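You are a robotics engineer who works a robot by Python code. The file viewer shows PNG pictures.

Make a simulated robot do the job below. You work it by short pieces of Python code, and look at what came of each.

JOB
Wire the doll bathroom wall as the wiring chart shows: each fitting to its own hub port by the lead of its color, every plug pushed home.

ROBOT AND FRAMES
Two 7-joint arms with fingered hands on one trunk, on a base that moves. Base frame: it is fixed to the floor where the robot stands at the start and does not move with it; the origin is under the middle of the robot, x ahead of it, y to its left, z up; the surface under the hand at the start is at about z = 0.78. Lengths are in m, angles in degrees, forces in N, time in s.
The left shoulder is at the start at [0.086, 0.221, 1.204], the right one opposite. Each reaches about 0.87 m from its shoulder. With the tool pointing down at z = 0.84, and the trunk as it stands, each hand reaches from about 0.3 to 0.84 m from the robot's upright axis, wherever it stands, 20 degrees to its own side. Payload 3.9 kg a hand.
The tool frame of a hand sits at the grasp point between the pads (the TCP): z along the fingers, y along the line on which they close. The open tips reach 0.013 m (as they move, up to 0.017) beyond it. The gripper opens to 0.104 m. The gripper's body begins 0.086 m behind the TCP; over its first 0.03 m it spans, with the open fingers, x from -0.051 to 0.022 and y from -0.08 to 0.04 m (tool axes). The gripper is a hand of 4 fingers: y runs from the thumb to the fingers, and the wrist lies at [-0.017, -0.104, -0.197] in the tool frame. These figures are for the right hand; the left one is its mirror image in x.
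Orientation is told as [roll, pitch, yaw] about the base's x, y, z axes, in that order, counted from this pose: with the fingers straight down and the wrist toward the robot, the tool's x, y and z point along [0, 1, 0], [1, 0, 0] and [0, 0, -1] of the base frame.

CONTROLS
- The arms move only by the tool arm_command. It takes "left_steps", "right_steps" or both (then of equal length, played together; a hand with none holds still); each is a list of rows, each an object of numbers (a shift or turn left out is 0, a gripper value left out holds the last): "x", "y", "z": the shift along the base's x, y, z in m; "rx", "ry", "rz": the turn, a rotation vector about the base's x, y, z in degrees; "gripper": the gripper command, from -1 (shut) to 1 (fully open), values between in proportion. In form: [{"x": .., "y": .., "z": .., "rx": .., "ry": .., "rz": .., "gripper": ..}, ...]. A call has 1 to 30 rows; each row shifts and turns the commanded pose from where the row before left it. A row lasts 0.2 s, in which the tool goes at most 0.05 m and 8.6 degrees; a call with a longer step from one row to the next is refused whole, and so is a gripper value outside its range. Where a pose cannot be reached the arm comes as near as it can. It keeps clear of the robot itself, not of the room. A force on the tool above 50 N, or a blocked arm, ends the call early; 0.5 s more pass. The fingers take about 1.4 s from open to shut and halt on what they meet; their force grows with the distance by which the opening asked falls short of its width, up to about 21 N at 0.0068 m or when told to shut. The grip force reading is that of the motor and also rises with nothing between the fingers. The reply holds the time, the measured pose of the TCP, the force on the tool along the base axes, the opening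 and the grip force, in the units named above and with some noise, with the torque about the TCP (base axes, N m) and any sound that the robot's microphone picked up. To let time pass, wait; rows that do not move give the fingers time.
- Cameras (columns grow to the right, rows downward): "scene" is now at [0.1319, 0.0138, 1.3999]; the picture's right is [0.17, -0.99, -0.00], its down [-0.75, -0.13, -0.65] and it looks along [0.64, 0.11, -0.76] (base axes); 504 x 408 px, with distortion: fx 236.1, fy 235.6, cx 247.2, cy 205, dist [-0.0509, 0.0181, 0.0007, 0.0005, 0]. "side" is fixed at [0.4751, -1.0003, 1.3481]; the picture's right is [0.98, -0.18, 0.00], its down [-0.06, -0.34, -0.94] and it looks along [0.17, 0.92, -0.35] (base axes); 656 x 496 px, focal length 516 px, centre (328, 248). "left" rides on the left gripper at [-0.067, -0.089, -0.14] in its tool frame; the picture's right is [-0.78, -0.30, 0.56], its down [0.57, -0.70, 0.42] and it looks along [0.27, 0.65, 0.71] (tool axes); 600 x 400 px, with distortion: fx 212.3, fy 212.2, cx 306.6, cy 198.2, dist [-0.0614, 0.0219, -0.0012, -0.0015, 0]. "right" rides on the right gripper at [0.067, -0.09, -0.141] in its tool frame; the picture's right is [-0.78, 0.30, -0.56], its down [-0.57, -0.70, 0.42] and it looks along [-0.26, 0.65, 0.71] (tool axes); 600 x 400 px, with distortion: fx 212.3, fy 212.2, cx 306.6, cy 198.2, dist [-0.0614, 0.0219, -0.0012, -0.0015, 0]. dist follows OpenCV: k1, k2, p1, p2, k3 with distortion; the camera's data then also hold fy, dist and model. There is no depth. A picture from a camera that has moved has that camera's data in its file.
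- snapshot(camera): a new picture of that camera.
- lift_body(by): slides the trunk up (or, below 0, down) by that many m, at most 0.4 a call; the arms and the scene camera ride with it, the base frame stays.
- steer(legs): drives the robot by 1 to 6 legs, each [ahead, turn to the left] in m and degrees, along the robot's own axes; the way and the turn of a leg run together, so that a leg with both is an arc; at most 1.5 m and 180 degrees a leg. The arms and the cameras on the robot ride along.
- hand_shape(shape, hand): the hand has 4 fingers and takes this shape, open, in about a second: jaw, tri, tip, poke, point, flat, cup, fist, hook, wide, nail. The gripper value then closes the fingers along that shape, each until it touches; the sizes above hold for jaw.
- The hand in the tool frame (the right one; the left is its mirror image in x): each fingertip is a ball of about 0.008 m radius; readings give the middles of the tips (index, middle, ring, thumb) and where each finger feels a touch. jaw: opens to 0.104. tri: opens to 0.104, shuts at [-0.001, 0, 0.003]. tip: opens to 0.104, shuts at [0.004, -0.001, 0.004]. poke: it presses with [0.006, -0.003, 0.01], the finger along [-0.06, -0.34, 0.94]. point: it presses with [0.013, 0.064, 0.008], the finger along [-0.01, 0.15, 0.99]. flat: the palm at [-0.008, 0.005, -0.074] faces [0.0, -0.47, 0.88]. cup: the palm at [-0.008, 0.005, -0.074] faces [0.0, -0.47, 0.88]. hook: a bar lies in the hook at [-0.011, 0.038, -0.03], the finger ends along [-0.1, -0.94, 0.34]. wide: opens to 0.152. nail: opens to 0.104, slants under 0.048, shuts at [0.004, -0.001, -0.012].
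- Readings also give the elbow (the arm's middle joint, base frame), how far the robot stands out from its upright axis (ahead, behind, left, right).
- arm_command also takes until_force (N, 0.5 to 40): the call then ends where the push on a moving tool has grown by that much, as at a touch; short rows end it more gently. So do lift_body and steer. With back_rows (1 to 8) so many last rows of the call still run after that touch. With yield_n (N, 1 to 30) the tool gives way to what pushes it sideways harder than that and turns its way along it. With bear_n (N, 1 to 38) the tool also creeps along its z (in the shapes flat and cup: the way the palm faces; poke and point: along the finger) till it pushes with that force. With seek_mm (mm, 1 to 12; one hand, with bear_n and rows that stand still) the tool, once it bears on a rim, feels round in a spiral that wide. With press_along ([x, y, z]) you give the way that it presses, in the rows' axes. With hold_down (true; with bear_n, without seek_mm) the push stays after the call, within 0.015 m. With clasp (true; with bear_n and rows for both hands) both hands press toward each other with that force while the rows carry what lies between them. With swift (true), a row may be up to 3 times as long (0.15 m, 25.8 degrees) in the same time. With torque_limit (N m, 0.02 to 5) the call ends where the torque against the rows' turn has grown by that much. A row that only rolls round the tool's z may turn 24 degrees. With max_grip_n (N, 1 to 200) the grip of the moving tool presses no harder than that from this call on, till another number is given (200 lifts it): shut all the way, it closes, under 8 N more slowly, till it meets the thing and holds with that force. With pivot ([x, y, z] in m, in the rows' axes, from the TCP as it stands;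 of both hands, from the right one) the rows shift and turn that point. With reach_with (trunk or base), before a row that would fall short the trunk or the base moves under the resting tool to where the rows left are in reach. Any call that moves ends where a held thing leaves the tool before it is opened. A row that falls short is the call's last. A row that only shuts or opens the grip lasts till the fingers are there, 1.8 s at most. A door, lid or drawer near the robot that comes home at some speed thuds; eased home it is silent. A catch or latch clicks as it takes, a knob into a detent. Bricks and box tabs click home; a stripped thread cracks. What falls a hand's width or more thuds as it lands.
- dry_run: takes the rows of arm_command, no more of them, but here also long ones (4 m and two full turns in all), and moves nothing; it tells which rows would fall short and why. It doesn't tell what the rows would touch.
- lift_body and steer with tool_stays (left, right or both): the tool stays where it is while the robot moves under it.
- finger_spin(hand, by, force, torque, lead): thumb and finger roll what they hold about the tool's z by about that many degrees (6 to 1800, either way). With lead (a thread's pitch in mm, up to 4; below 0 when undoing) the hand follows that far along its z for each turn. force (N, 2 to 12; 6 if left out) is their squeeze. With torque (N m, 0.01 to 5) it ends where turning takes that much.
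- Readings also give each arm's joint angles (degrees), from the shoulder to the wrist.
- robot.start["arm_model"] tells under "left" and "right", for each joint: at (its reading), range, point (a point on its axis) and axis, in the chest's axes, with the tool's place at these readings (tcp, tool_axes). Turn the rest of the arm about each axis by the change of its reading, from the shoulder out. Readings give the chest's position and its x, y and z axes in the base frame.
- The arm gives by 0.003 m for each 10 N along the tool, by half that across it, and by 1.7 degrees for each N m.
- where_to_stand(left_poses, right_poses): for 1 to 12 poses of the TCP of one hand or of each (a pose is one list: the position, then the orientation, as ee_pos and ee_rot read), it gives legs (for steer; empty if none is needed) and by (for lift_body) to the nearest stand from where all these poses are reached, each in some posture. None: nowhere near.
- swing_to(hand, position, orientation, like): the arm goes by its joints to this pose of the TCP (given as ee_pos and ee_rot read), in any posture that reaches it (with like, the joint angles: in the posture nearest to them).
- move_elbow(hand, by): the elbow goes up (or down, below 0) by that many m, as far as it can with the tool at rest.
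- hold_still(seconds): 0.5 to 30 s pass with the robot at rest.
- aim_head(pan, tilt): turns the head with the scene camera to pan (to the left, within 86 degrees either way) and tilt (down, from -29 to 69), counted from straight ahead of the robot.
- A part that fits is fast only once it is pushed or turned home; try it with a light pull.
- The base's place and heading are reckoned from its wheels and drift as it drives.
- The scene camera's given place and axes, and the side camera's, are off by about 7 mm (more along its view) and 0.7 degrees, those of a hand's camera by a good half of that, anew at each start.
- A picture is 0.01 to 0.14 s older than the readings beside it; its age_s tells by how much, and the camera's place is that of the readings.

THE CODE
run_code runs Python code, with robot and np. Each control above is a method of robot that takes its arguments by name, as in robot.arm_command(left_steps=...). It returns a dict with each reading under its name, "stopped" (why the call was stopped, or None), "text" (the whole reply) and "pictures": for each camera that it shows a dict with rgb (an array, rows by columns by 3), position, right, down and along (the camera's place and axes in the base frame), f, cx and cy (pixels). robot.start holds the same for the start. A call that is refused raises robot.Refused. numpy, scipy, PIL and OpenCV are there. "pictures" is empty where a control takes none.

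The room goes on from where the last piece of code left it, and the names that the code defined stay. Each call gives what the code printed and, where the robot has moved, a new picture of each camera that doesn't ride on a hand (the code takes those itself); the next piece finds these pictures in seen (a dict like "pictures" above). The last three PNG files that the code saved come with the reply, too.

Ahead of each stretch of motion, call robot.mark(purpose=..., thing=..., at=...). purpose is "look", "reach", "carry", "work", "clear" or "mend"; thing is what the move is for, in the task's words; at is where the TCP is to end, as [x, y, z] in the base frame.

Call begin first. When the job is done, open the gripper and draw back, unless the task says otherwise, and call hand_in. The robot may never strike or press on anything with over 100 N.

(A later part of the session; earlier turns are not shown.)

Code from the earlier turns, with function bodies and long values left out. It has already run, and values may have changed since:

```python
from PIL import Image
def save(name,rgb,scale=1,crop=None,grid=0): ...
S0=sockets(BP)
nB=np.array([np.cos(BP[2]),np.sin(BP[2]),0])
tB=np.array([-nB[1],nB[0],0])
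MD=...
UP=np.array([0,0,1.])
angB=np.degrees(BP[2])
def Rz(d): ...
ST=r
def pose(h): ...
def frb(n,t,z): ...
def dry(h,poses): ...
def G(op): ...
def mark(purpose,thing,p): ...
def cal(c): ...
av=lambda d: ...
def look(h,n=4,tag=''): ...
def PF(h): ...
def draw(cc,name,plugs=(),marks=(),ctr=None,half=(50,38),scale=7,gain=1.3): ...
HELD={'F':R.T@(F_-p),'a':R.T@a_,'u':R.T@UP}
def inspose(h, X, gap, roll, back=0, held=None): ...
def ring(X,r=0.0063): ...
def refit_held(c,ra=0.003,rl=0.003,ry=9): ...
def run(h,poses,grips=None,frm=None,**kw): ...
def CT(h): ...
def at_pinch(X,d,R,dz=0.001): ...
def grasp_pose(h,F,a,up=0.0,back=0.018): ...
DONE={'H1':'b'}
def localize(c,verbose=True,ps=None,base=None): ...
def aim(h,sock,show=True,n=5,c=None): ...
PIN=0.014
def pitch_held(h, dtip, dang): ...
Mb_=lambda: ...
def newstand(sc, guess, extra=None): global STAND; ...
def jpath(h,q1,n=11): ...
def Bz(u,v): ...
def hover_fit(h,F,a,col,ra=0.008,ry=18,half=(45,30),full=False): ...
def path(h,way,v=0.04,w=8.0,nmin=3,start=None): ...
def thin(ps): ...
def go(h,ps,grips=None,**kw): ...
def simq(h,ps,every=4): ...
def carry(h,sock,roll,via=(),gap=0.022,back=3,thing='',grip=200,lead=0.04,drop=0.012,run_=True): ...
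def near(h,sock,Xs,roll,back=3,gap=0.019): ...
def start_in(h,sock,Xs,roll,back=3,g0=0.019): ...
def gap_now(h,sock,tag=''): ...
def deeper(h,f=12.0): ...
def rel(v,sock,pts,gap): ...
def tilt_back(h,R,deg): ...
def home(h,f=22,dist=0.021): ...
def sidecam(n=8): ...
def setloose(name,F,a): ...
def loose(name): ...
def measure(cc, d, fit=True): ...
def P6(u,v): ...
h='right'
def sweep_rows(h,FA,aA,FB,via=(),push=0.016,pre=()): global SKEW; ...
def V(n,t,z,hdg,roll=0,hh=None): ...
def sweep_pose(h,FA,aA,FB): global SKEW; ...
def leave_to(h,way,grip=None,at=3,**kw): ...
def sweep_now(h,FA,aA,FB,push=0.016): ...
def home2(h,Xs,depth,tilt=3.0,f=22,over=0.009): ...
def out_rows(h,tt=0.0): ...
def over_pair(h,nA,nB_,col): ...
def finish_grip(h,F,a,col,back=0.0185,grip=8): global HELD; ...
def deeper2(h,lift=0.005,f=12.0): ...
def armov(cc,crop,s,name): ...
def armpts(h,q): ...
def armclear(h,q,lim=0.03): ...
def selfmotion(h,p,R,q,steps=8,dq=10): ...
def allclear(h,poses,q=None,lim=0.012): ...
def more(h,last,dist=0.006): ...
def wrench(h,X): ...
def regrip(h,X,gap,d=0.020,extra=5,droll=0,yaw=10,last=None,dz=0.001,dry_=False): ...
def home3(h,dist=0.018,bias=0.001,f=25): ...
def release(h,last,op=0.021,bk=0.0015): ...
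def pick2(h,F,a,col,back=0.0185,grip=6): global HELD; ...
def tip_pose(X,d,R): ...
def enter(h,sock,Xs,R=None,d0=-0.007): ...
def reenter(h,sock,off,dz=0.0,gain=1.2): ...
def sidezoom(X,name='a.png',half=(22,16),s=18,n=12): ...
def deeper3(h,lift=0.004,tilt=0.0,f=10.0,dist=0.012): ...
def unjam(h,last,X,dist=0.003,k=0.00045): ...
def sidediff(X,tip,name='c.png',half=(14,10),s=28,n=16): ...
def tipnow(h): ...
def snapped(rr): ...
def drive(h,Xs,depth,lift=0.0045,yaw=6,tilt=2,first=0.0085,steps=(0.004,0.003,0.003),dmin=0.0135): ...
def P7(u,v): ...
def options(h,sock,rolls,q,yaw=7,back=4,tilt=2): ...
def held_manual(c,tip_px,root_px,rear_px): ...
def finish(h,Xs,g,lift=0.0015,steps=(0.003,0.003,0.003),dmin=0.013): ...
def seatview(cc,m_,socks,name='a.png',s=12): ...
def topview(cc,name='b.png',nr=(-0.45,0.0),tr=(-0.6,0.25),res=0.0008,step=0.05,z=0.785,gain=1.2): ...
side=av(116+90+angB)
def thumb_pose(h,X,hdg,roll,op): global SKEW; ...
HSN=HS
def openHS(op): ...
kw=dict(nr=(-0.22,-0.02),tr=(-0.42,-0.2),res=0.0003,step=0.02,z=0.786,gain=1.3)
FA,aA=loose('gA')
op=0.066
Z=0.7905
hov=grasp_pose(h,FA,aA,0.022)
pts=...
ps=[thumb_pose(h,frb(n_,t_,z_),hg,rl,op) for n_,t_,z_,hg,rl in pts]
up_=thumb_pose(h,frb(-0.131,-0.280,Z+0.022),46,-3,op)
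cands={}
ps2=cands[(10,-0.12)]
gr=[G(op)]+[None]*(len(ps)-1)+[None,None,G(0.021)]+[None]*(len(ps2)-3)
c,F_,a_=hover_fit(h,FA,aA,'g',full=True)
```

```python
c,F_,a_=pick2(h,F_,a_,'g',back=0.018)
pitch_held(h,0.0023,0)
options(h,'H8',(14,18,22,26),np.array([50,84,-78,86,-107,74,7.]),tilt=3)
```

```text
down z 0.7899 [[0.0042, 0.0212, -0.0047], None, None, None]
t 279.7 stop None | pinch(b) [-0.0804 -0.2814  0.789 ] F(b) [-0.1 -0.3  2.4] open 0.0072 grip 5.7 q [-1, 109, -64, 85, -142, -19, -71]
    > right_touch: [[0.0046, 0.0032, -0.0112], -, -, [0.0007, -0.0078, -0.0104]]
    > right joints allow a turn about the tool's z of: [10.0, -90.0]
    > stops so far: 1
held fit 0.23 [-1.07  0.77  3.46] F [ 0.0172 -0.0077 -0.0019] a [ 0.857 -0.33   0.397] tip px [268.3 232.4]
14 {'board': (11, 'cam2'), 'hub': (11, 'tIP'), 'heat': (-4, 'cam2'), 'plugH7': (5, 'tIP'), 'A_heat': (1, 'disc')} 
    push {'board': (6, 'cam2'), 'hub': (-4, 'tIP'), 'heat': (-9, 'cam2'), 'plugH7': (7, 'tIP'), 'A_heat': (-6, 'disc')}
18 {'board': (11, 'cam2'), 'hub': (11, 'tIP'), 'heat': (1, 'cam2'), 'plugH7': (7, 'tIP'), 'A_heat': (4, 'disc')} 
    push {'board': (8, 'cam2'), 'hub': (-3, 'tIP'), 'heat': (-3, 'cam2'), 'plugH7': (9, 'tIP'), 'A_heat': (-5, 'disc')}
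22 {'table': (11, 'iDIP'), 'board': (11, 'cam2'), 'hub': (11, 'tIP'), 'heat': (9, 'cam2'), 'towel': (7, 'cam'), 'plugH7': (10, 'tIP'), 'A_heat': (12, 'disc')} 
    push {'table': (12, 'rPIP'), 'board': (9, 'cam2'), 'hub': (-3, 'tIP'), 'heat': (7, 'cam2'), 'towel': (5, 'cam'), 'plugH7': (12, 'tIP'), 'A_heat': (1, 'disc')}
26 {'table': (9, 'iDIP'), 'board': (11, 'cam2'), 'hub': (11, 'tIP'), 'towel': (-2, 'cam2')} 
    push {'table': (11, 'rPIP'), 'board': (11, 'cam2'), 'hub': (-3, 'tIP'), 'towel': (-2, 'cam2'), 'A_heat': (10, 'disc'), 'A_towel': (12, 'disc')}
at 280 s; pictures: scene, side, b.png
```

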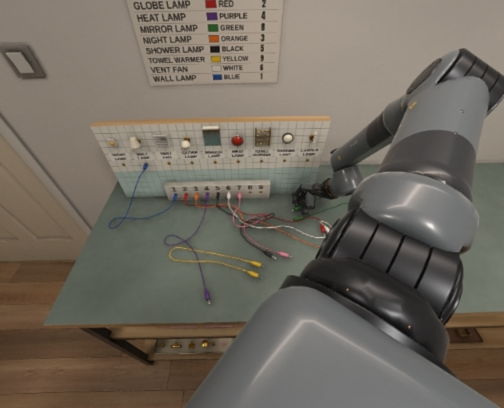

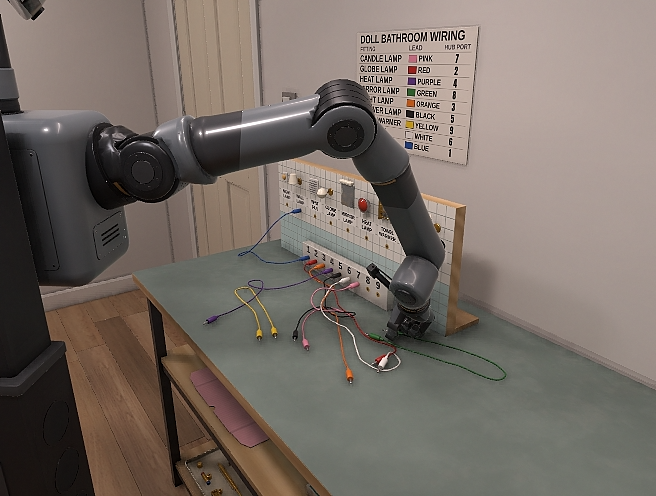

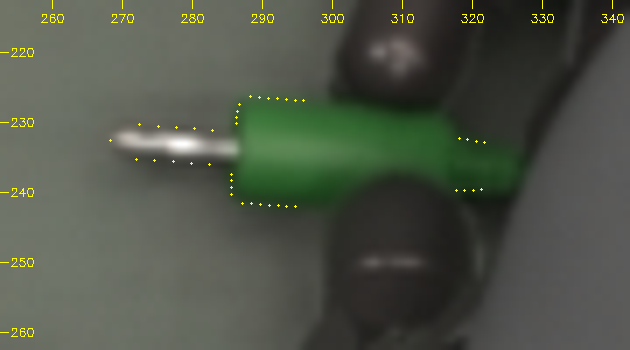

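```python
roll,back=22.5,4.5
via=[V(-0.10,-0.27,0.84,100,4),V(-0.135,-0.22,0.85,60,14),V(-0.13,-0.15,0.84,20,20)]
ps=carry(h,'H8',roll,via,back=back,run_=False); cl=allclear(h,ps[2:-3],lim=0.03); print(cl); simq(h,ps)
assert not any(k.startswith('A_') and v[0]<20 for k,v in cl.items())
tg=carry(h,'H8',roll,via,back=back,thing='green lead to hub port 8',grip=7)
c,Xs=aim(h,'H8'); sidediff(Xs,tipnow(h),'a.png')
```

```text
20 path {'table': (10, 'iDIP'), 'heat': (20, 'cam2'), 'towel': (17, 'cam2'), 'plugH7': (11, 'tIP')} | in {'table': (11, 'iDIP'), 'board': (11, 'cam2'), 'hub': (9, 'tIP'), 'heat': (10, 'cam2'), 'towel': (6, 'cam'), 'plugH7': (10, 'tIP')}
every row is in reach
right fingertips at the last pose, as now bent (base frame): [[0.758, 0.083, 0.806], [0.728, 0.076, 0.839], [0.707, 0.077, 0.842], [0.748, 0.102, 0.817]]
{'table': (29, 'rPIP'), 'board': (23, 'iPIP')}
3 [-8, 121, -59, 97, -128, -12, -69] 0.0 el [-0.32 -0.37  1.32] wr [-0.17 -0.36  1.01]
7 [11, 126, -69, 112, -111, 14, -58] 0.0 el [-0.34 -0.37  1.34] wr [-0.21 -0.28  1.04]
11 [16, 119, -62, 115, -106, 39, -30] 0.0 el [-0.32 -0.37  1.32] wr [-0.22 -0.2   1.04]
15 [20, 104, -55, 107, -104, 60, -2] 0.0 el [-0.29 -0.37  1.25] wr [-0.2  -0.12  1.03]
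19 [27, 90, -56, 90, -106, 67, 6] 0.0 el [-0.27 -0.34  1.19] wr [-0.14 -0.08  1.01]
20 path {'table': (10, 'iDIP'), 'heat': (20, 'cam2'), 'towel': (17, 'cam2'), 'plugH7': (11, 'tIP')} | in {'table': (11, 'iDIP'), 'board': (11, 'cam2'), 'hub': (9, 'tIP'), 'heat': (10, 'cam2'), 'towel': (6, 'cam'), 'plugH7': (10, 'tIP')}
t 284.2 stop None | pinch(b) [-0.0628 -0.1153  0.8095] F(b) [0.3 0.6 0.2] open 0.0046 grip 3.3 q [16, 87, -41, 90, -111, 71, 4]
    > right_touch: [[0.0052, 0.0032, -0.0099], -, -, [0.0016, -0.0072, -0.011]]
    > right joints allow a turn about the tool's z of: [260.0, -70.0]
    > stops so far: 1
held fit 0.19 [0.29 0.88 0.71] F [ 0.0172 -0.0087 -0.0019] a [ 0.852 -0.342  0.396] tip px [267.8 233.7]
loc ['F6'] lines 77 inl 77 shift(b) [-0.13 -1.71  0.62] rot [ 0.04 -0.07 -0.04] res 0.98
tip - socket [-7.56 -0.17 -1.93] axis [1.2 4.6] ring off (np.float64(0.49), np.float64(0.39))
at 285 s; pictures: scene, side, b.png, a.png
```

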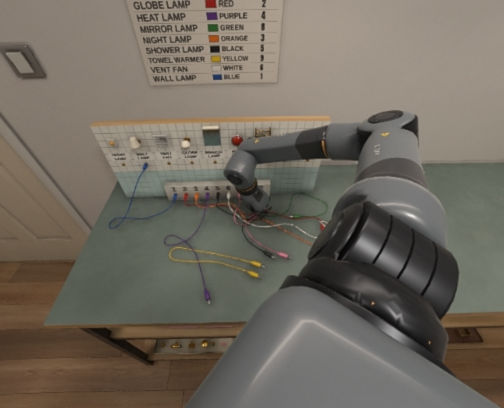

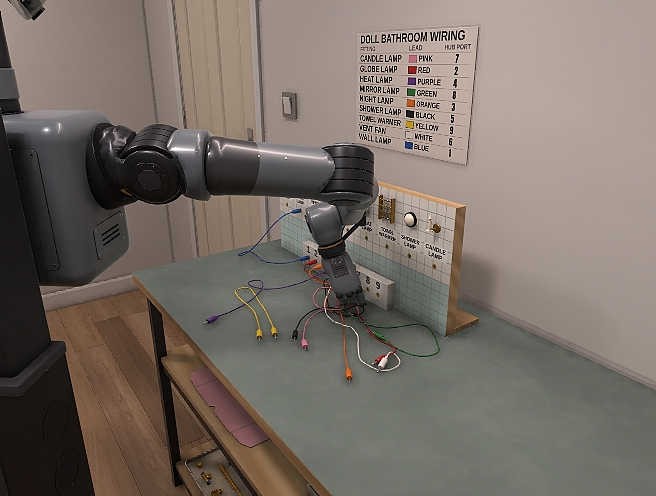

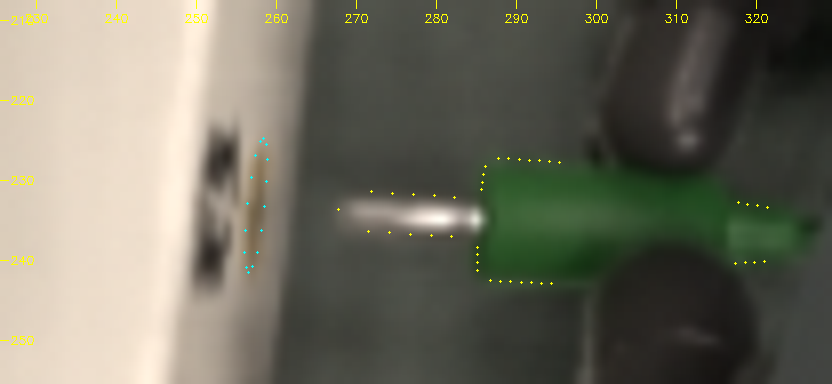

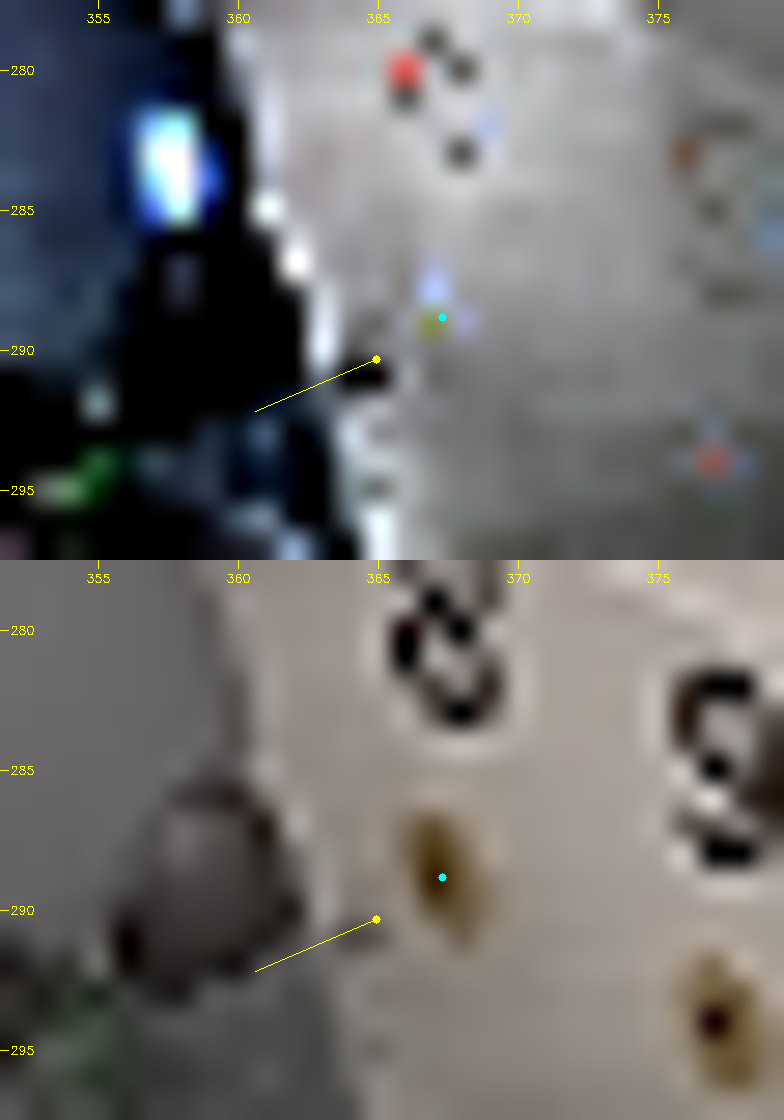

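```python
def where(h,sock,tag='',name='b.png'):
    c=look(h,3,tag=sock+tag); F_,a_=refit_held(c); c['obs']={}; m_,c2=localize(c,False); Xs2=m_(S0[sock])
    off=(F_+a_*PIN-Xs2)@Mb_().T*1e3; print('by picture',off.round(2),'axis',np.degrees([a_@tB,a_[2]]).round(1))
    draw(cal(c),name,[(F_,a_,True)],[ring(Xs2)],ctr=(323,232) if h=='left' else (290,232),half=(40,20),scale=7,gain=1.5)
    return off,Xs2
def enter2(h,sock,Xs,R=None):
    R=pose(h)[1] if R is None else R
    rr=run(h,[tip_pose(Xs,d,R) for d in (-0.0045,-0.002,0.0,0.002,0.0035)],until_force=2.5)
    return where(h,sock,' touch')
def level(h,sock,Xs,depth,lift=0.0045,yaw=4,tilt=3,f=6.5):
    s_=1 if h=='right' else -1
    p,R=pose(h); u=R@HELD['u']; u=u-nB*(u@nB); u/=np.linalg.norm(u); l=np.cross(u,nB)
    a=R@HELD['a']; lat=l*(a@l)*0.028; pc=p+R@CT(h); dist=0.009-depth; ps=[]
    for d,s in ((0.08,0.35),(0.25,0.7),(0.5,1),(0.75,1),(1,1)):
        k=min(1,d*1.33); R2=Rz(-s_*yaw*k)@tilt_back(h,R,tilt*k); ps.append((pc+nB*d*dist+(u*lift+lat)*s-R2@CT(h),R2))
    cl=allclear(h,[ps[-1],at_pinch(Xs,0.0135,ps[-1][1],lift*0.9)]); print(cl)
    if any(v[0]<0 for k,v in cl.items() if k not in('hub',) and not k.startswith('plug')): raise RuntimeError('clearance')
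    rr=run(h,ps,max_grip_n=200,until_force=f); wrench(h,Xs+nB*0.003)
    off,Xs2=where(h,sock,' in','a.png'); return off,Xs2,(None if rr['stopped'] else ps[-1])
def pushon(h,sock,Xs,last,steps=(0.007,0.004,0.003,0.003),dmin=0.012):
    last=last or pose(h); done=False
    for st in steps:
        rr,last=unjam(h,last,Xs,st); done=snapped(rr); F,M=wrench(h,Xs+nB*0.004)
        p,R=pose(h); dp=-(p+R@CT(h)-Xs)@nB
        if done or dp<dmin+0.002 or rr['stopped']: break
    if done and F[0]>-11.5: rr,last=unjam(h,last,Xs,0.003); wrench(h,Xs+nB*0.004)
    g,Xs2,im=gap_now(h,sock); Image.fromarray(im).save('c.png'); return done,last,g,Xs2
pitch_held(h,-0.0007,0)
mark('work','green plug into hub port 8',inspose(h,Xs,0,roll,back)[0])
off,Xs=enter2(h,'H8',Xs,Rz(-1)@pose(h)[1])
if off[0]>0.8:
    off,Xs,last=level(h,'H8',Xs,off[0]*1e-3,yaw=4,tilt=4)
    if off[0]>4.5: done,last,g,Xs2=pushon(h,'H8',Xs,last)
else: sidediff(Xs,tipnow(h),'a.png')
```

```text
t 286.1 stop None | pinch(b) [-0.0524 -0.1166  0.8113] F(b) [-2.1 -0.5 -0.2] open 0.0046 grip 3.9 q [17, 85, -41, 87, -110, 72, 3]
    > right_touch: [[0.0052, 0.0023, -0.01], -, -, [0.0018, -0.0071, -0.0103]]
    > right joints allow a turn about the tool's z of: [270.0, -70.0]
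    > stops so far: 1
held fit 0.18 [-0.81  0.22  0.51] F [ 0.0165 -0.0089 -0.0028] a [ 0.849 -0.35   0.395] tip px [268.8 234.2]
by picture [2.06 0.02 1.05] axis [0.2 4.8]
{'table': (9, 'rPIP'), 'hub': (-2, 'tIP'), 'heat': (10, 'cam2'), 'towel': (7, 'cam'), 'plugH7': (11, 'tIP'), 'A_heat': (10, 'disc')}
t 287.8 stop None | pinch(b) [-0.0475 -0.1178  0.8152] F(b) [-5.   0.7 -2.7] open 0.0021 grip 21.4 q [18, 85, -41, 88, -114, 72, 9]
    > right_touch: [[0.0057, 0.0032, -0.0078], -, -, [0.0003, -0.0068, -0.0074]]
    > right joints allow a turn about the tool's z of: [250.0, -70.0]
    > stops so far: 1
F(b) [-5.   0.7 -2.7] M about pin [-0.002  0.008 -0.035] index [-26.5 -13.3   0.8] thumb [-28.9   8.2   8. ]
held fit 0.19 [-2.01  2.03  7.58] F [ 0.0141 -0.0101 -0.0037] a [ 0.793 -0.47   0.387] tip px [271.3 239.1]
by picture [5.67 0.74 7.46] axis [ 3.3 11.3]
shift mm [0.  0.6 0.2]
t 289.0 stop None | pinch(b) [-0.0426 -0.1149  0.8151] F(b) [-11.1  -0.7  -3.2] open 0.0021 grip 20.9 q [18, 84, -41, 86, -114, 72, 8]
    > right_touch: [[0.0051, 0.003, -0.0082], -, -, [-0.0001, -0.0057, -0.0092]]
    > right joints allow a turn about the tool's z of: [250.0, -70.0]
    > stops so far: 1
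F(b) [-11.1  -0.7  -3.2] M about pin [ 0.005 -0.046  0.01 ] index [-21.9 -10.1   0.1] thumb [-26.2   9.9   6.9]
shift mm [ 0.  -0.2 -0.8]
t 289.8 stop None | pinch(b) [-0.0385 -0.1147  0.8154] F(b) [-10.5  -0.5  -1.9] open 0.0022 grip 21.2 q [19, 84, -41, 86, -114, 72, 8]
    > right_touch: [[0.0053, 0.003, -0.0081], -, -, [-0.0014, -0.0055, -0.0092]]
    > right joints allow a turn about the tool's z of: [250.0, -70.0]
    > heard: snap
    > stops so far: 1
F(b) [-10.5  -0.5  -1.9] M about pin [ 0.013  0.032 -0.055] index [-17.8 -10.    0.4] thumb [-22.3  10.8   7.7]
shift mm [0.  1.  0.6]
t 290.4 stop None | pinch(b) [-0.0381 -0.1145  0.8157] F(b) [-14.5  -0.7  -1.5] open 0.0022 grip 21.0 q [19, 84, -41, 85, -114, 73, 8]
    > right_touch: [[0.0047, 0.0033, -0.0083], -, -, [-0.0003, -0.0056, -0.0099]]
    > right joints allow a turn about the tool's z of: [250.0, -70.0]
    > stops so far: 1
F(b) [-14.5  -0.7  -1.5] M about pin [-0.01   0.065 -0.005] index [-17.3  -9.7   0.7] thumb [-21.8  11.    8. ]
gap mm 0.6 fit 0.19 [4.4 0.1 1.6]
at 290 s; pictures: scene, side, b.png, a.png, c.png
```

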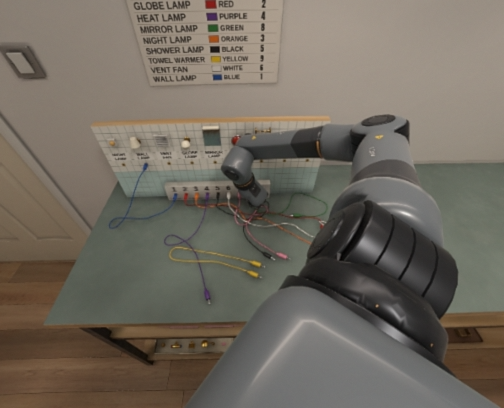

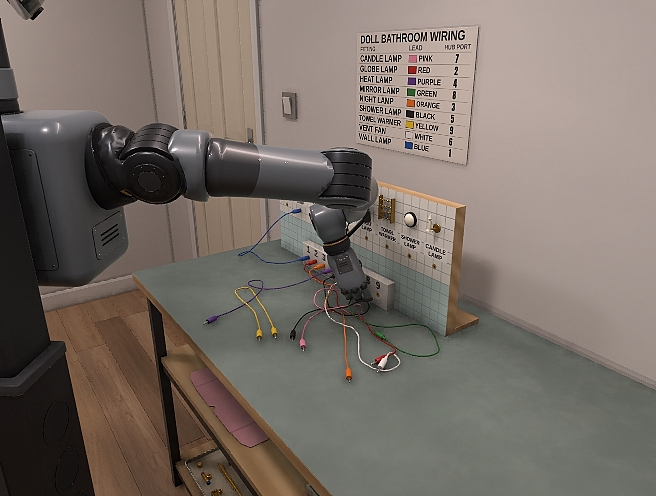

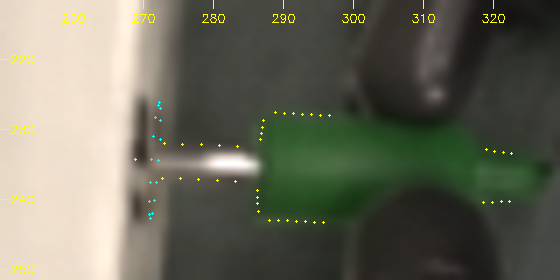

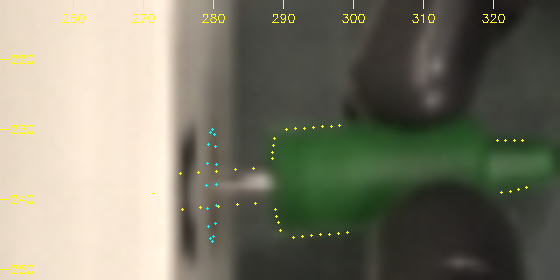

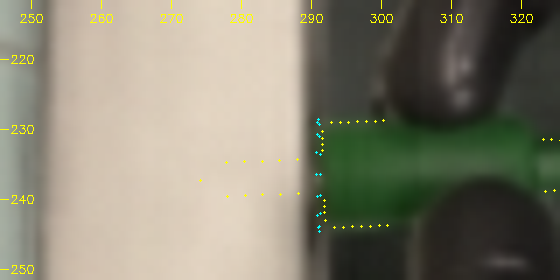

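```python
DONE['H8']='g'
sc_=sidecam(12); topview(sc_,'a.png',tr=(-0.5,0.25),res=0.0007)
o_=measure(sc_,{'yA':(np.array([272.5,328.]),np.array([276.5,337.])),'yB':(np.array([257.5,330.5]),np.array([260.5,340.]))}); draw(sc_,'b.png',o_,half=(40,22),scale=10);
```

```text
yA [-0.301 -0.135] -113 0.21 [ 2.1 -2.  -5.8]
yB [-0.334 -0.126] -117 0.2 [ 2.7 -1.3 -7.8]
at 290 s; pictures: a.png, b.png
```

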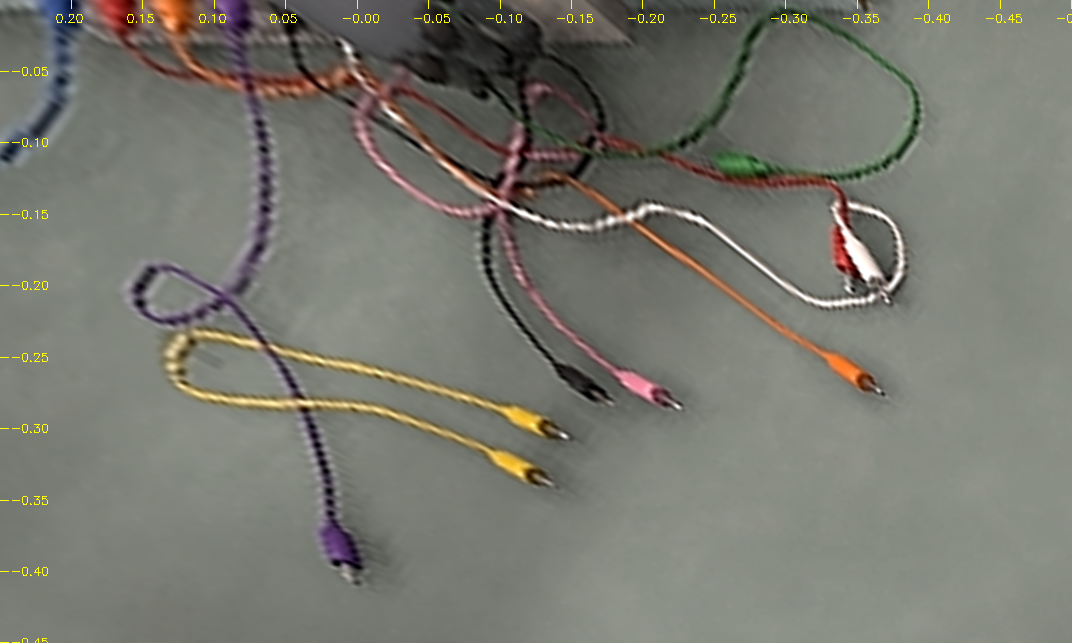

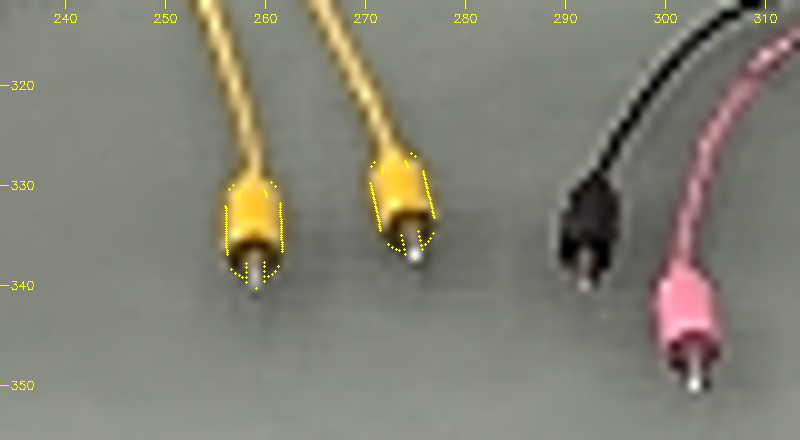

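```python
FA,aA=loose('yB'); FB,aB=loose('yA'); aA=av(-115+angB)
B,Rs,side=sweep_pose(h,FA,aA,FB); print('lateral',(FB-FA)@side,'axial',(FB-FA)@aA)
way=[V(-0.15,-0.11,0.885,-25,12),V(-0.27,-0.11,0.88,-75),(B+UP*0.028,Rs)]
ps,gr=leave_to(h,way,G(0.066),at=5); print(len(ps),allclear(h,ps,lim=0.015)); tx=dry(h,thin(ps)); print(tx[:200]); assert tx.startswith('every')
mark('clear','green lead, hub port 8',ps[3][0]); release(h,last)
ps,gr=leave_to(h,way,G(0.066),at=5)
mark('reach','yellow lead',grasp_pose(h,FA,aA)[0])
go(h,ps,gr)
o_=over_pair(h,'yB','yA','y')
```

```text
lateral 0.033383500501739834 axial -0.00603954831982165
19 {'board': (15, 'cam2'), 'hub': (1, 'tIP'), 'heat': (9, 'cam2'), 'towel': (7, 'cam'), 'plugH8': (3, 'idx'), 'A_heat': (13, 'disc')}
every row is in reach
right fingertips at the last pose, as now bent (base frame): [[0.483, -0.004, 0.835], [0.495, 0.03, 0.869], [0.5, 0.049, 0.868], [0.502, 0.005, 0.833]]
t 292.1 stop None | pinch(b) [-0.0396 -0.1121  0.8159] F(b) [0.7 1.4 1.1] open 0.0221 grip 0.0 q [19, 84, -41, 86, -114, 73, 8]
    > right joints allow a turn about the tool's z of: [250.0, -70.0]
    > stops so far: 1
t 296.4 stop None | pinch(b) [-0.3465 -0.099   0.833 ] F(b) [-1.6 -0.5 -0.1] open 0.066 grip 0.0 q [1, 81, -34, 104, -68, 77, 97]
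    > right joints allow a turn about the tool's z of: [60.0, -280.0]
    > stops so far: 1
yB 0.11 [-0.3 -0.   2.3]
yA 0.21 [ 0.   0.4 -0.4]
at 296 s; pictures: scene, side, b.png, a.png
```

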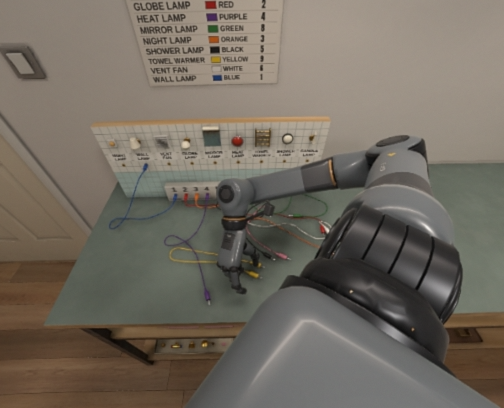

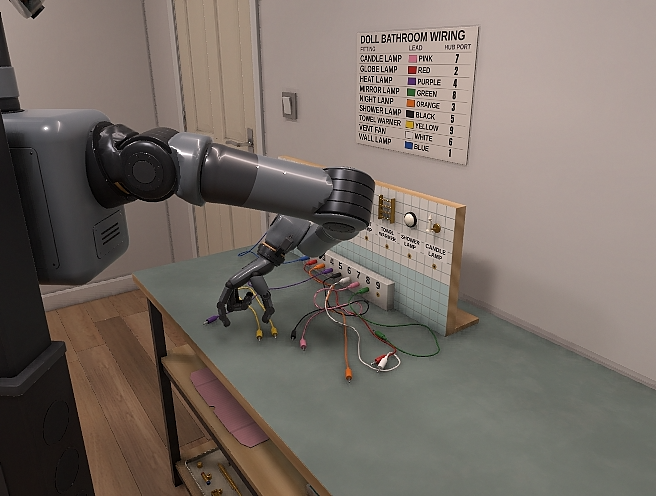

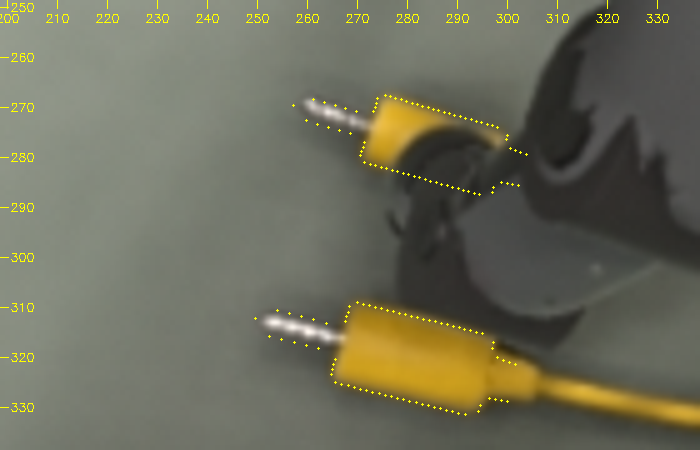

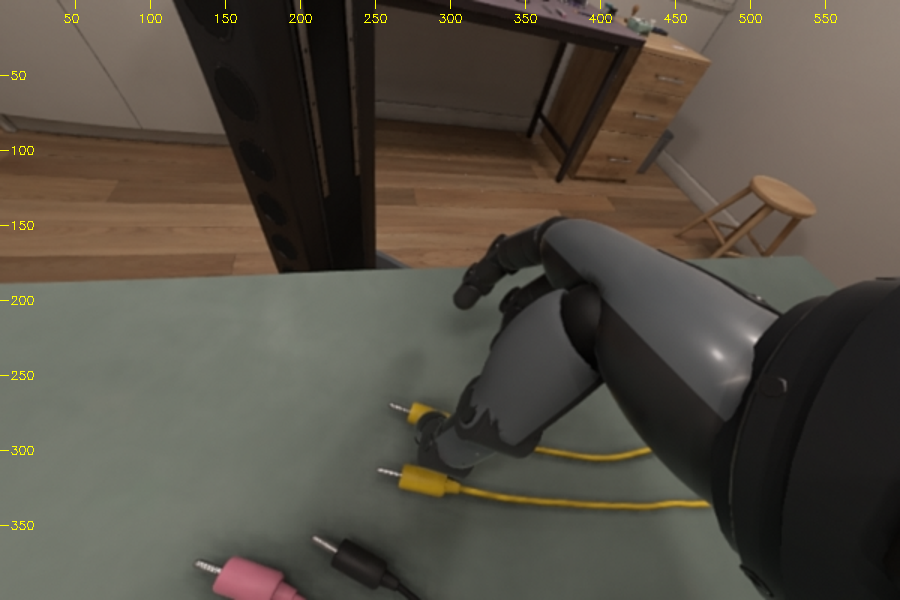

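```python
setloose('yB',*o_[0][:2]); setloose('yA',*o_[1][:2])
FA,aA=loose('yB'); FB,aB=loose('yA')
print(armclear(h,np.array(ST[h+'_joint angles']),0.08))
sweep_now(h,FA,aA,FB,push=0.019)
c,F_,a_=hover_fit(h,FA,aA,'y',ra=0.005,ry=12,full=True)
```

```text
{}
t 299.0 stop None | pinch(b) [-0.3252 -0.1086  0.81  ] F(b) [-0.6 -0.1  1.1] open 0.0239 grip 5.8 q [-3, 83, -33, 101, -68, 70, 99]
    > right joints allow a turn about the tool's z of: [50.0, -290.0]
    > stops so far: 1
plug fit 0.18 [-1.4 -0.1 -0.1] face(b) [-0.333  -0.1244  0.786 ] heading(b) -115.0
at 299 s; pictures: scene, side, b.png, a.png
```

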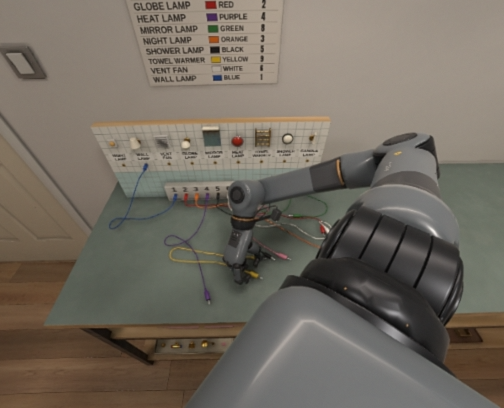

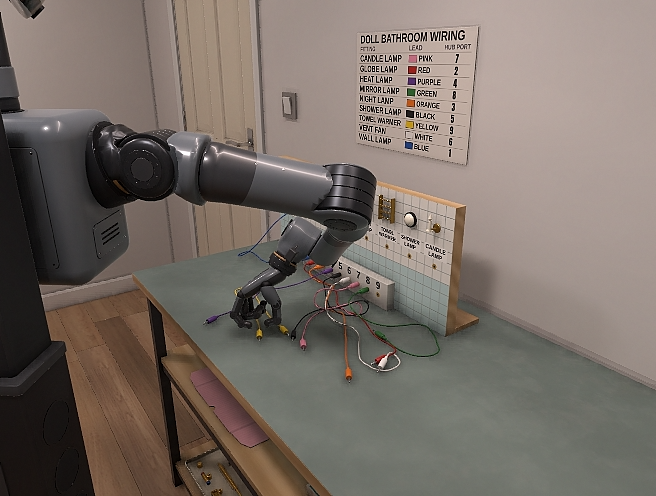

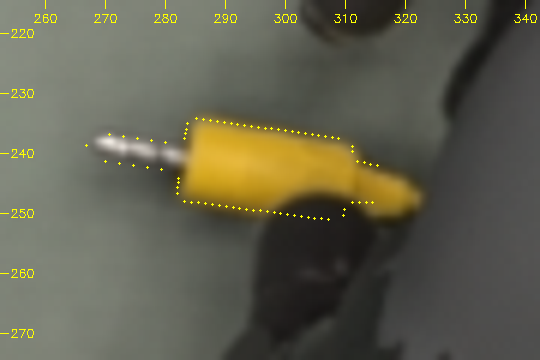

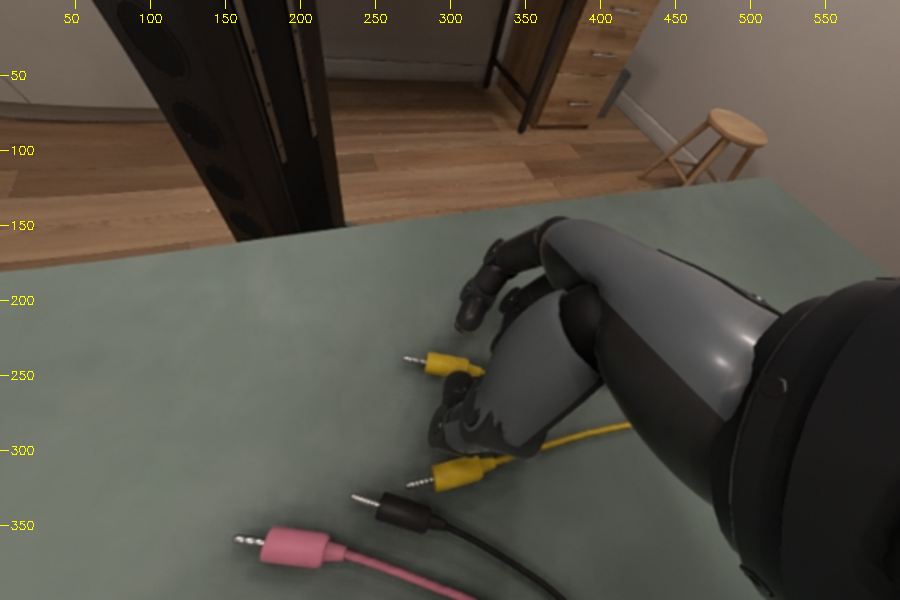

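```python
c,F_,a_=pick2(h,F_,a_,'y',back=0.0185)
pitch_held(h,0.002,0)
options(h,'H9',(10,13,16,30,34,38),np.array([16,87,-41,90,-111,71,4.]),tilt=4,yaw=4,back=5)
```

```text
down z 0.7894 [[0.0039, 0.0207, -0.0048], None, None, None]
t 301.8 stop None | pinch(b) [-0.3256 -0.1078  0.7886] F(b) [ 0.4 -0.7  3.8] open 0.0093 grip 4.7 q [-1, 80, -36, 98, -70, 70, 99]
    > right_touch: [[0.0055, 0.0055, -0.0092], -, -, [-0.0036, -0.0067, -0.0069]]
    > right joints allow a turn about the tool's z of: [50.0, -290.0]
    > stops so far: 1
held fit 0.21 [ 0.22 -0.52  3.52] F [ 0.0192 -0.0069 -0.0013] a [ 0.859 -0.328  0.393] tip px [266.2 230.4]
10 {'towel': (11, 'cam'), 'plugH8': (2, 'tIP')} 
    push {'hub': (-1, 'tIP'), 'heat': (10, 'cam2'), 'towel': (7, 'cam'), 'plugH8': (4, 'tIP'), 'A_heat': (8, 'disc')}
13 {'towel': (5, 'cam2'), 'plugH8': (4, 'tIP')} 
    push {'hub': (-1, 'tIP'), 'towel': (2, 'cam'), 'plugH8': (6, 'tIP')}
16 {'towel': (1, 'cam2'), 'plugH8': (6, 'tIP')} 
    push {'table': (12, 'rPIP'), 'hub': (-1, 'tIP'), 'towel': (-1, 'cam2'), 'plugH8': (8, 'tIP')}
30 {'table': (6, 'iDIP'), 'towel': (1, 'cam2')} 
    push {'table': (8, 'rPIP'), 'hub': (0, 'tIP'), 'towel': (2, 'cam2')}
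34 {'table': (4, 'iDIP'), 'towel': (4, 'cam2')} 
    push {'table': (6, 'iDIP'), 'hub': (0, 'tIP'), 'towel': (6, 'cam2')}
38 {'table': (2, 'iDIP')} 
    push {'table': (4, 'iDIP'), 'hub': (0, 'tIP')}
at 302 s; pictures: scene, side, b.png
```

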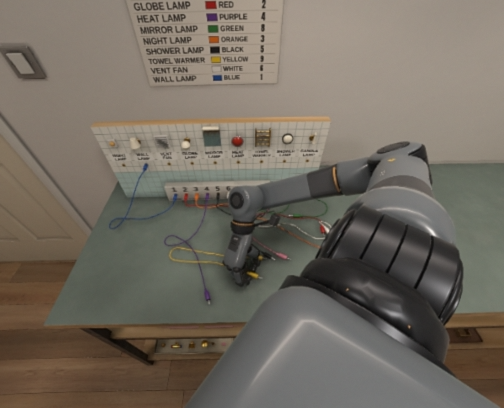

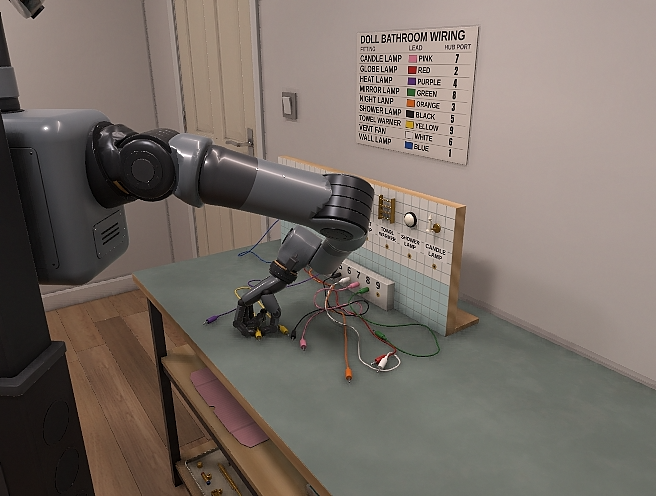

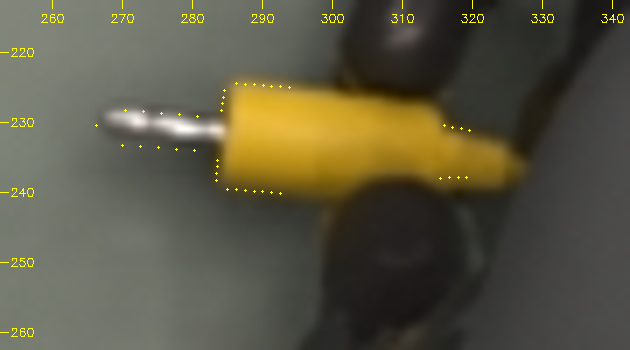

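```python
roll,back=12,5.5
via=[V(-0.31,-0.125,0.85,-95),V(-0.21,-0.16,0.875,-40,6)]
ps=carry(h,'H9',roll,via,back=back,run_=False,drop=0.022); cl=allclear(h,ps[2:-3],lim=0.03); print(cl)
assert not any(k.startswith('A_') and v[0]<20 for k,v in cl.items())
tg=carry(h,'H9',roll,via,back=back,thing='yellow lead to hub port 9',grip=7,drop=0.022)
c,Xs=aim(h,'H9'); sidediff(Xs,tipnow(h),'a.png'); save('c.png',c['rgb'],1.5,grid=50); print(allclear(h,[tip_pose(Xs,0.007,pose(h)[1])]))
```

```text
20 path {'table': (14, 'rPIP'), 'towel': (20, 'cam2'), 'plugH8': (5, 'tIP')} | in {'table': (14, 'rPIP'), 'board': (15, 'cam2'), 'hub': (11, 'tIP'), 'heat': (16, 'cam2'), 'towel': (6, 'cam2'), 'plugH8': (3, 'tIP')}
every row is in reach
right fingertips at the last pose, as now bent (base frame): [[0.772, 0.047, 0.808], [0.741, 0.049, 0.835], [0.72, 0.049, 0.835], [0.763, 0.069, 0.814]]
{'table': (30, 'rPIP')}
20 path {'table': (14, 'rPIP'), 'towel': (20, 'cam2'), 'plugH8': (5, 'tIP')} | in {'table': (14, 'rPIP'), 'board': (15, 'cam2'), 'hub': (11, 'tIP'), 'heat': (16, 'cam2'), 'towel': (6, 'cam2'), 'plugH8': (3, 'tIP')}
t 306.3 stop None | pinch(b) [-0.0646 -0.1527  0.8117] F(b) [-0.7 -0.6 -1.6] open 0.0051 grip 2.9 q [16, 86, -42, 90, -117, 79, 4]
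    > right_touch: [[0.0048, 0.0031, -0.0099], -, -, [0.002, -0.0065, -0.0099]]
    > right joints allow a turn about the tool's z of: [360.0, -70.0]
    > stops so far: 1
held fit 0.18 [0.36 1.07 0.08] F [ 0.0192 -0.0082 -0.0015] a [ 0.859 -0.329  0.393] tip px [265.6 231.6]
loc ['F6'] lines 90 inl 89 shift(b) [ 0.71 -1.71 -0.24] rot [-0.03 -0.02  0.19] res 1.41
tip - socket [-6.76 -1.03 -0.25] axis [1.2 5.2] ring off (np.float64(0.46), np.float64(0.51))
{'towel': (8, 'cam2'), 'plugH8': (2, 'tIP')}
at 307 s; pictures: scene, side, b.png, a.png, c.png
```

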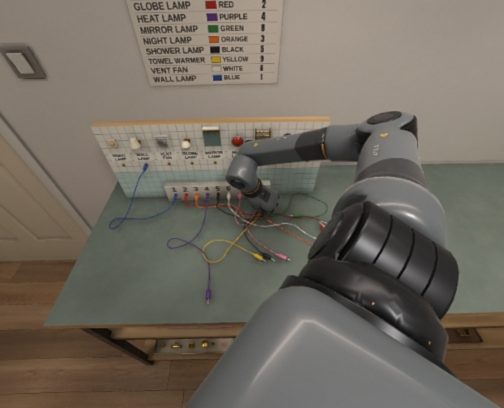

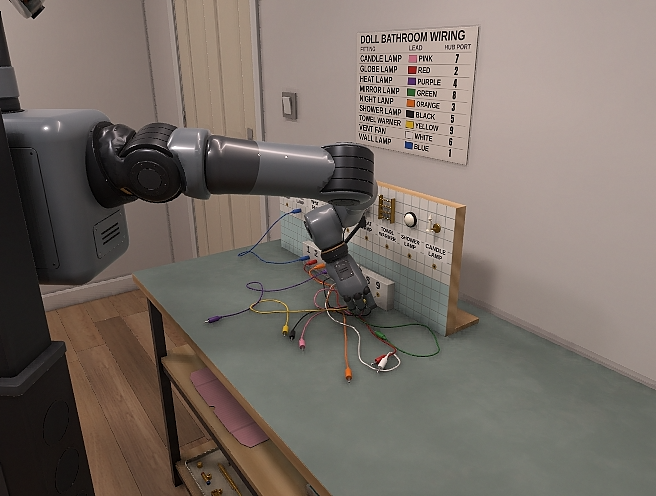

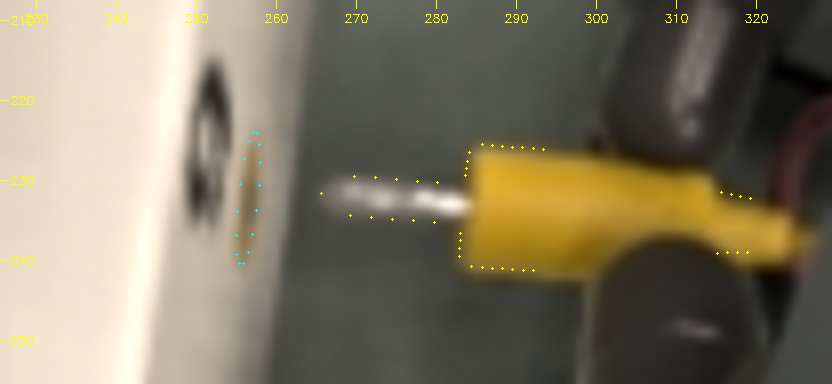

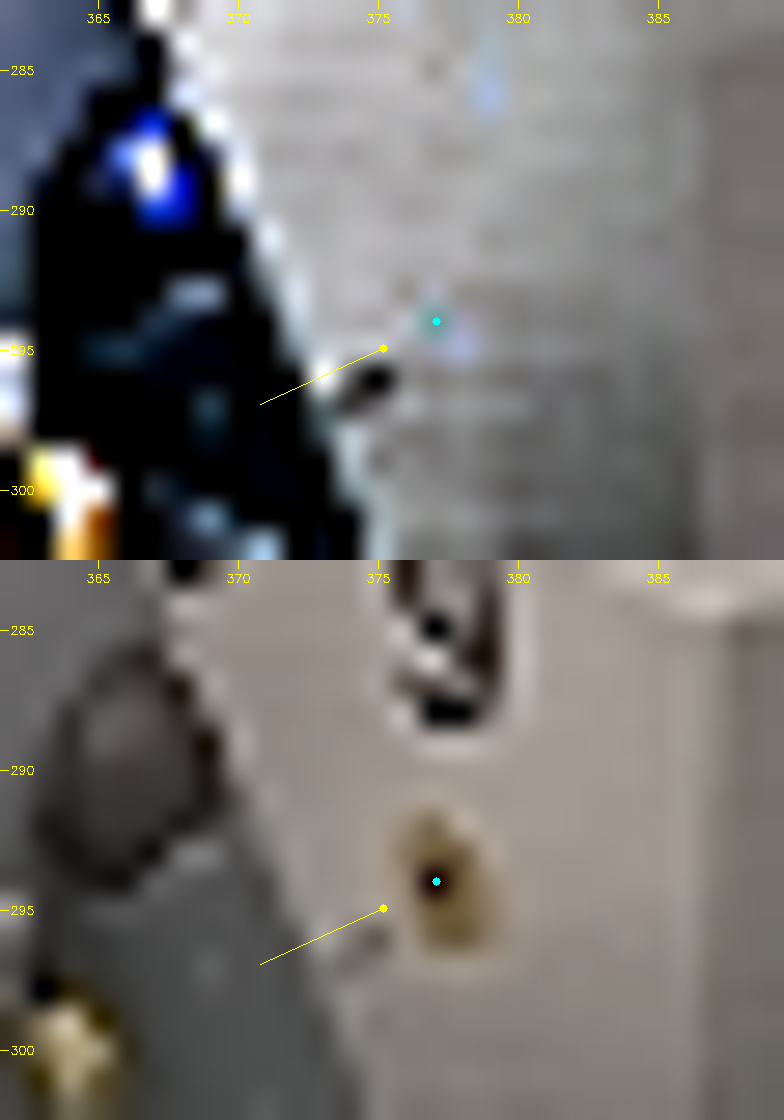

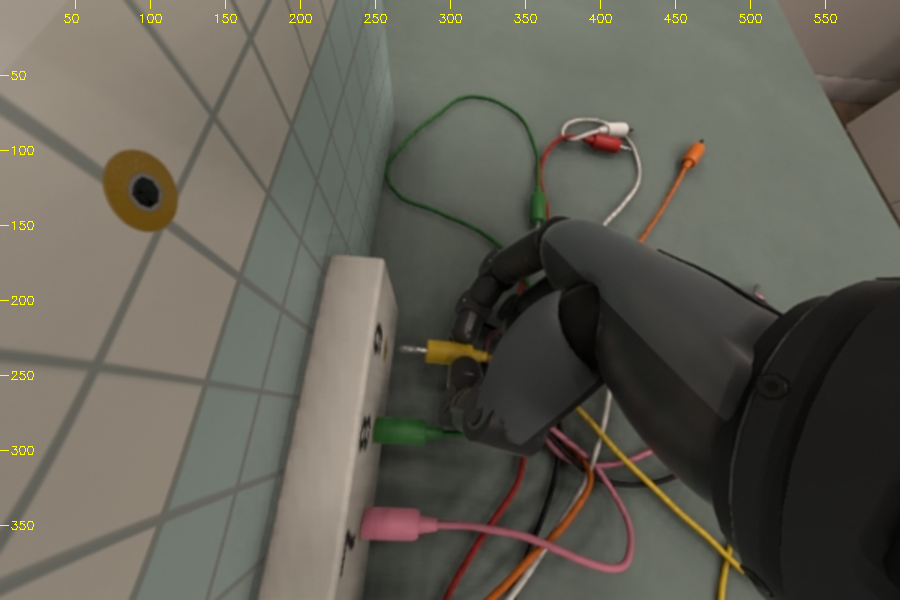

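```python
def plug_in(h,sock,Xs,R=None,thing='',**kw):
    mark('work',thing,at_pinch(Xs,0.015,pose(h)[1],0.004)[0])
    off,Xs=enter2(h,sock,Xs,R)
    if off[0]<=0.8: return False,None,off,Xs
    off,Xs,last=level(h,sock,Xs,off[0]*1e-3,**kw)
    if off[0]<=4.5: return False,last,off,Xs
    done,last,g,Xs=pushon(h,sock,Xs,last); return done,last,g,Xs
done,last,off,Xs=plug_in(h,'H9',Xs,None,'yellow plug into hub port 9',yaw=4,tilt=3.5); print(done)
```

```text
t 308.3 stop stopped in row 5 (right hand): the force on the tool changed by as much as was asked; the commanded pose now lies on the row's line, as far along as the tool got | pinch(b) [-0.0568 -0.1526  0.8115] F(b) [0.4 0.5 0. ] open 0.0052 grip 4.2 q [17, 86, -42, 88, -117, 79, 3]
    > right_touch: [[0.0053, 0.0028, -0.0085], -, -, [0.0025, -0.0059, -0.009]]
    > right joints allow a turn about the tool's z of: [360.0, -70.0]
    > stops so far: 1
    > stopped in row 5 (right hand): the force on the tool changed by as much as was asked; the commanded pose now lies on the row's line, as far along as the tool got
held fit 0.18 [-1.13 -0.07  0.95] F [ 0.0183 -0.0078 -0.0019] a [ 0.853 -0.345  0.392] tip px [267.1 232. ]
by picture [-0.19  0.16 -0.88] axis [2.  5.7]
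False
at 308 s; pictures: scene, side, b.png
```

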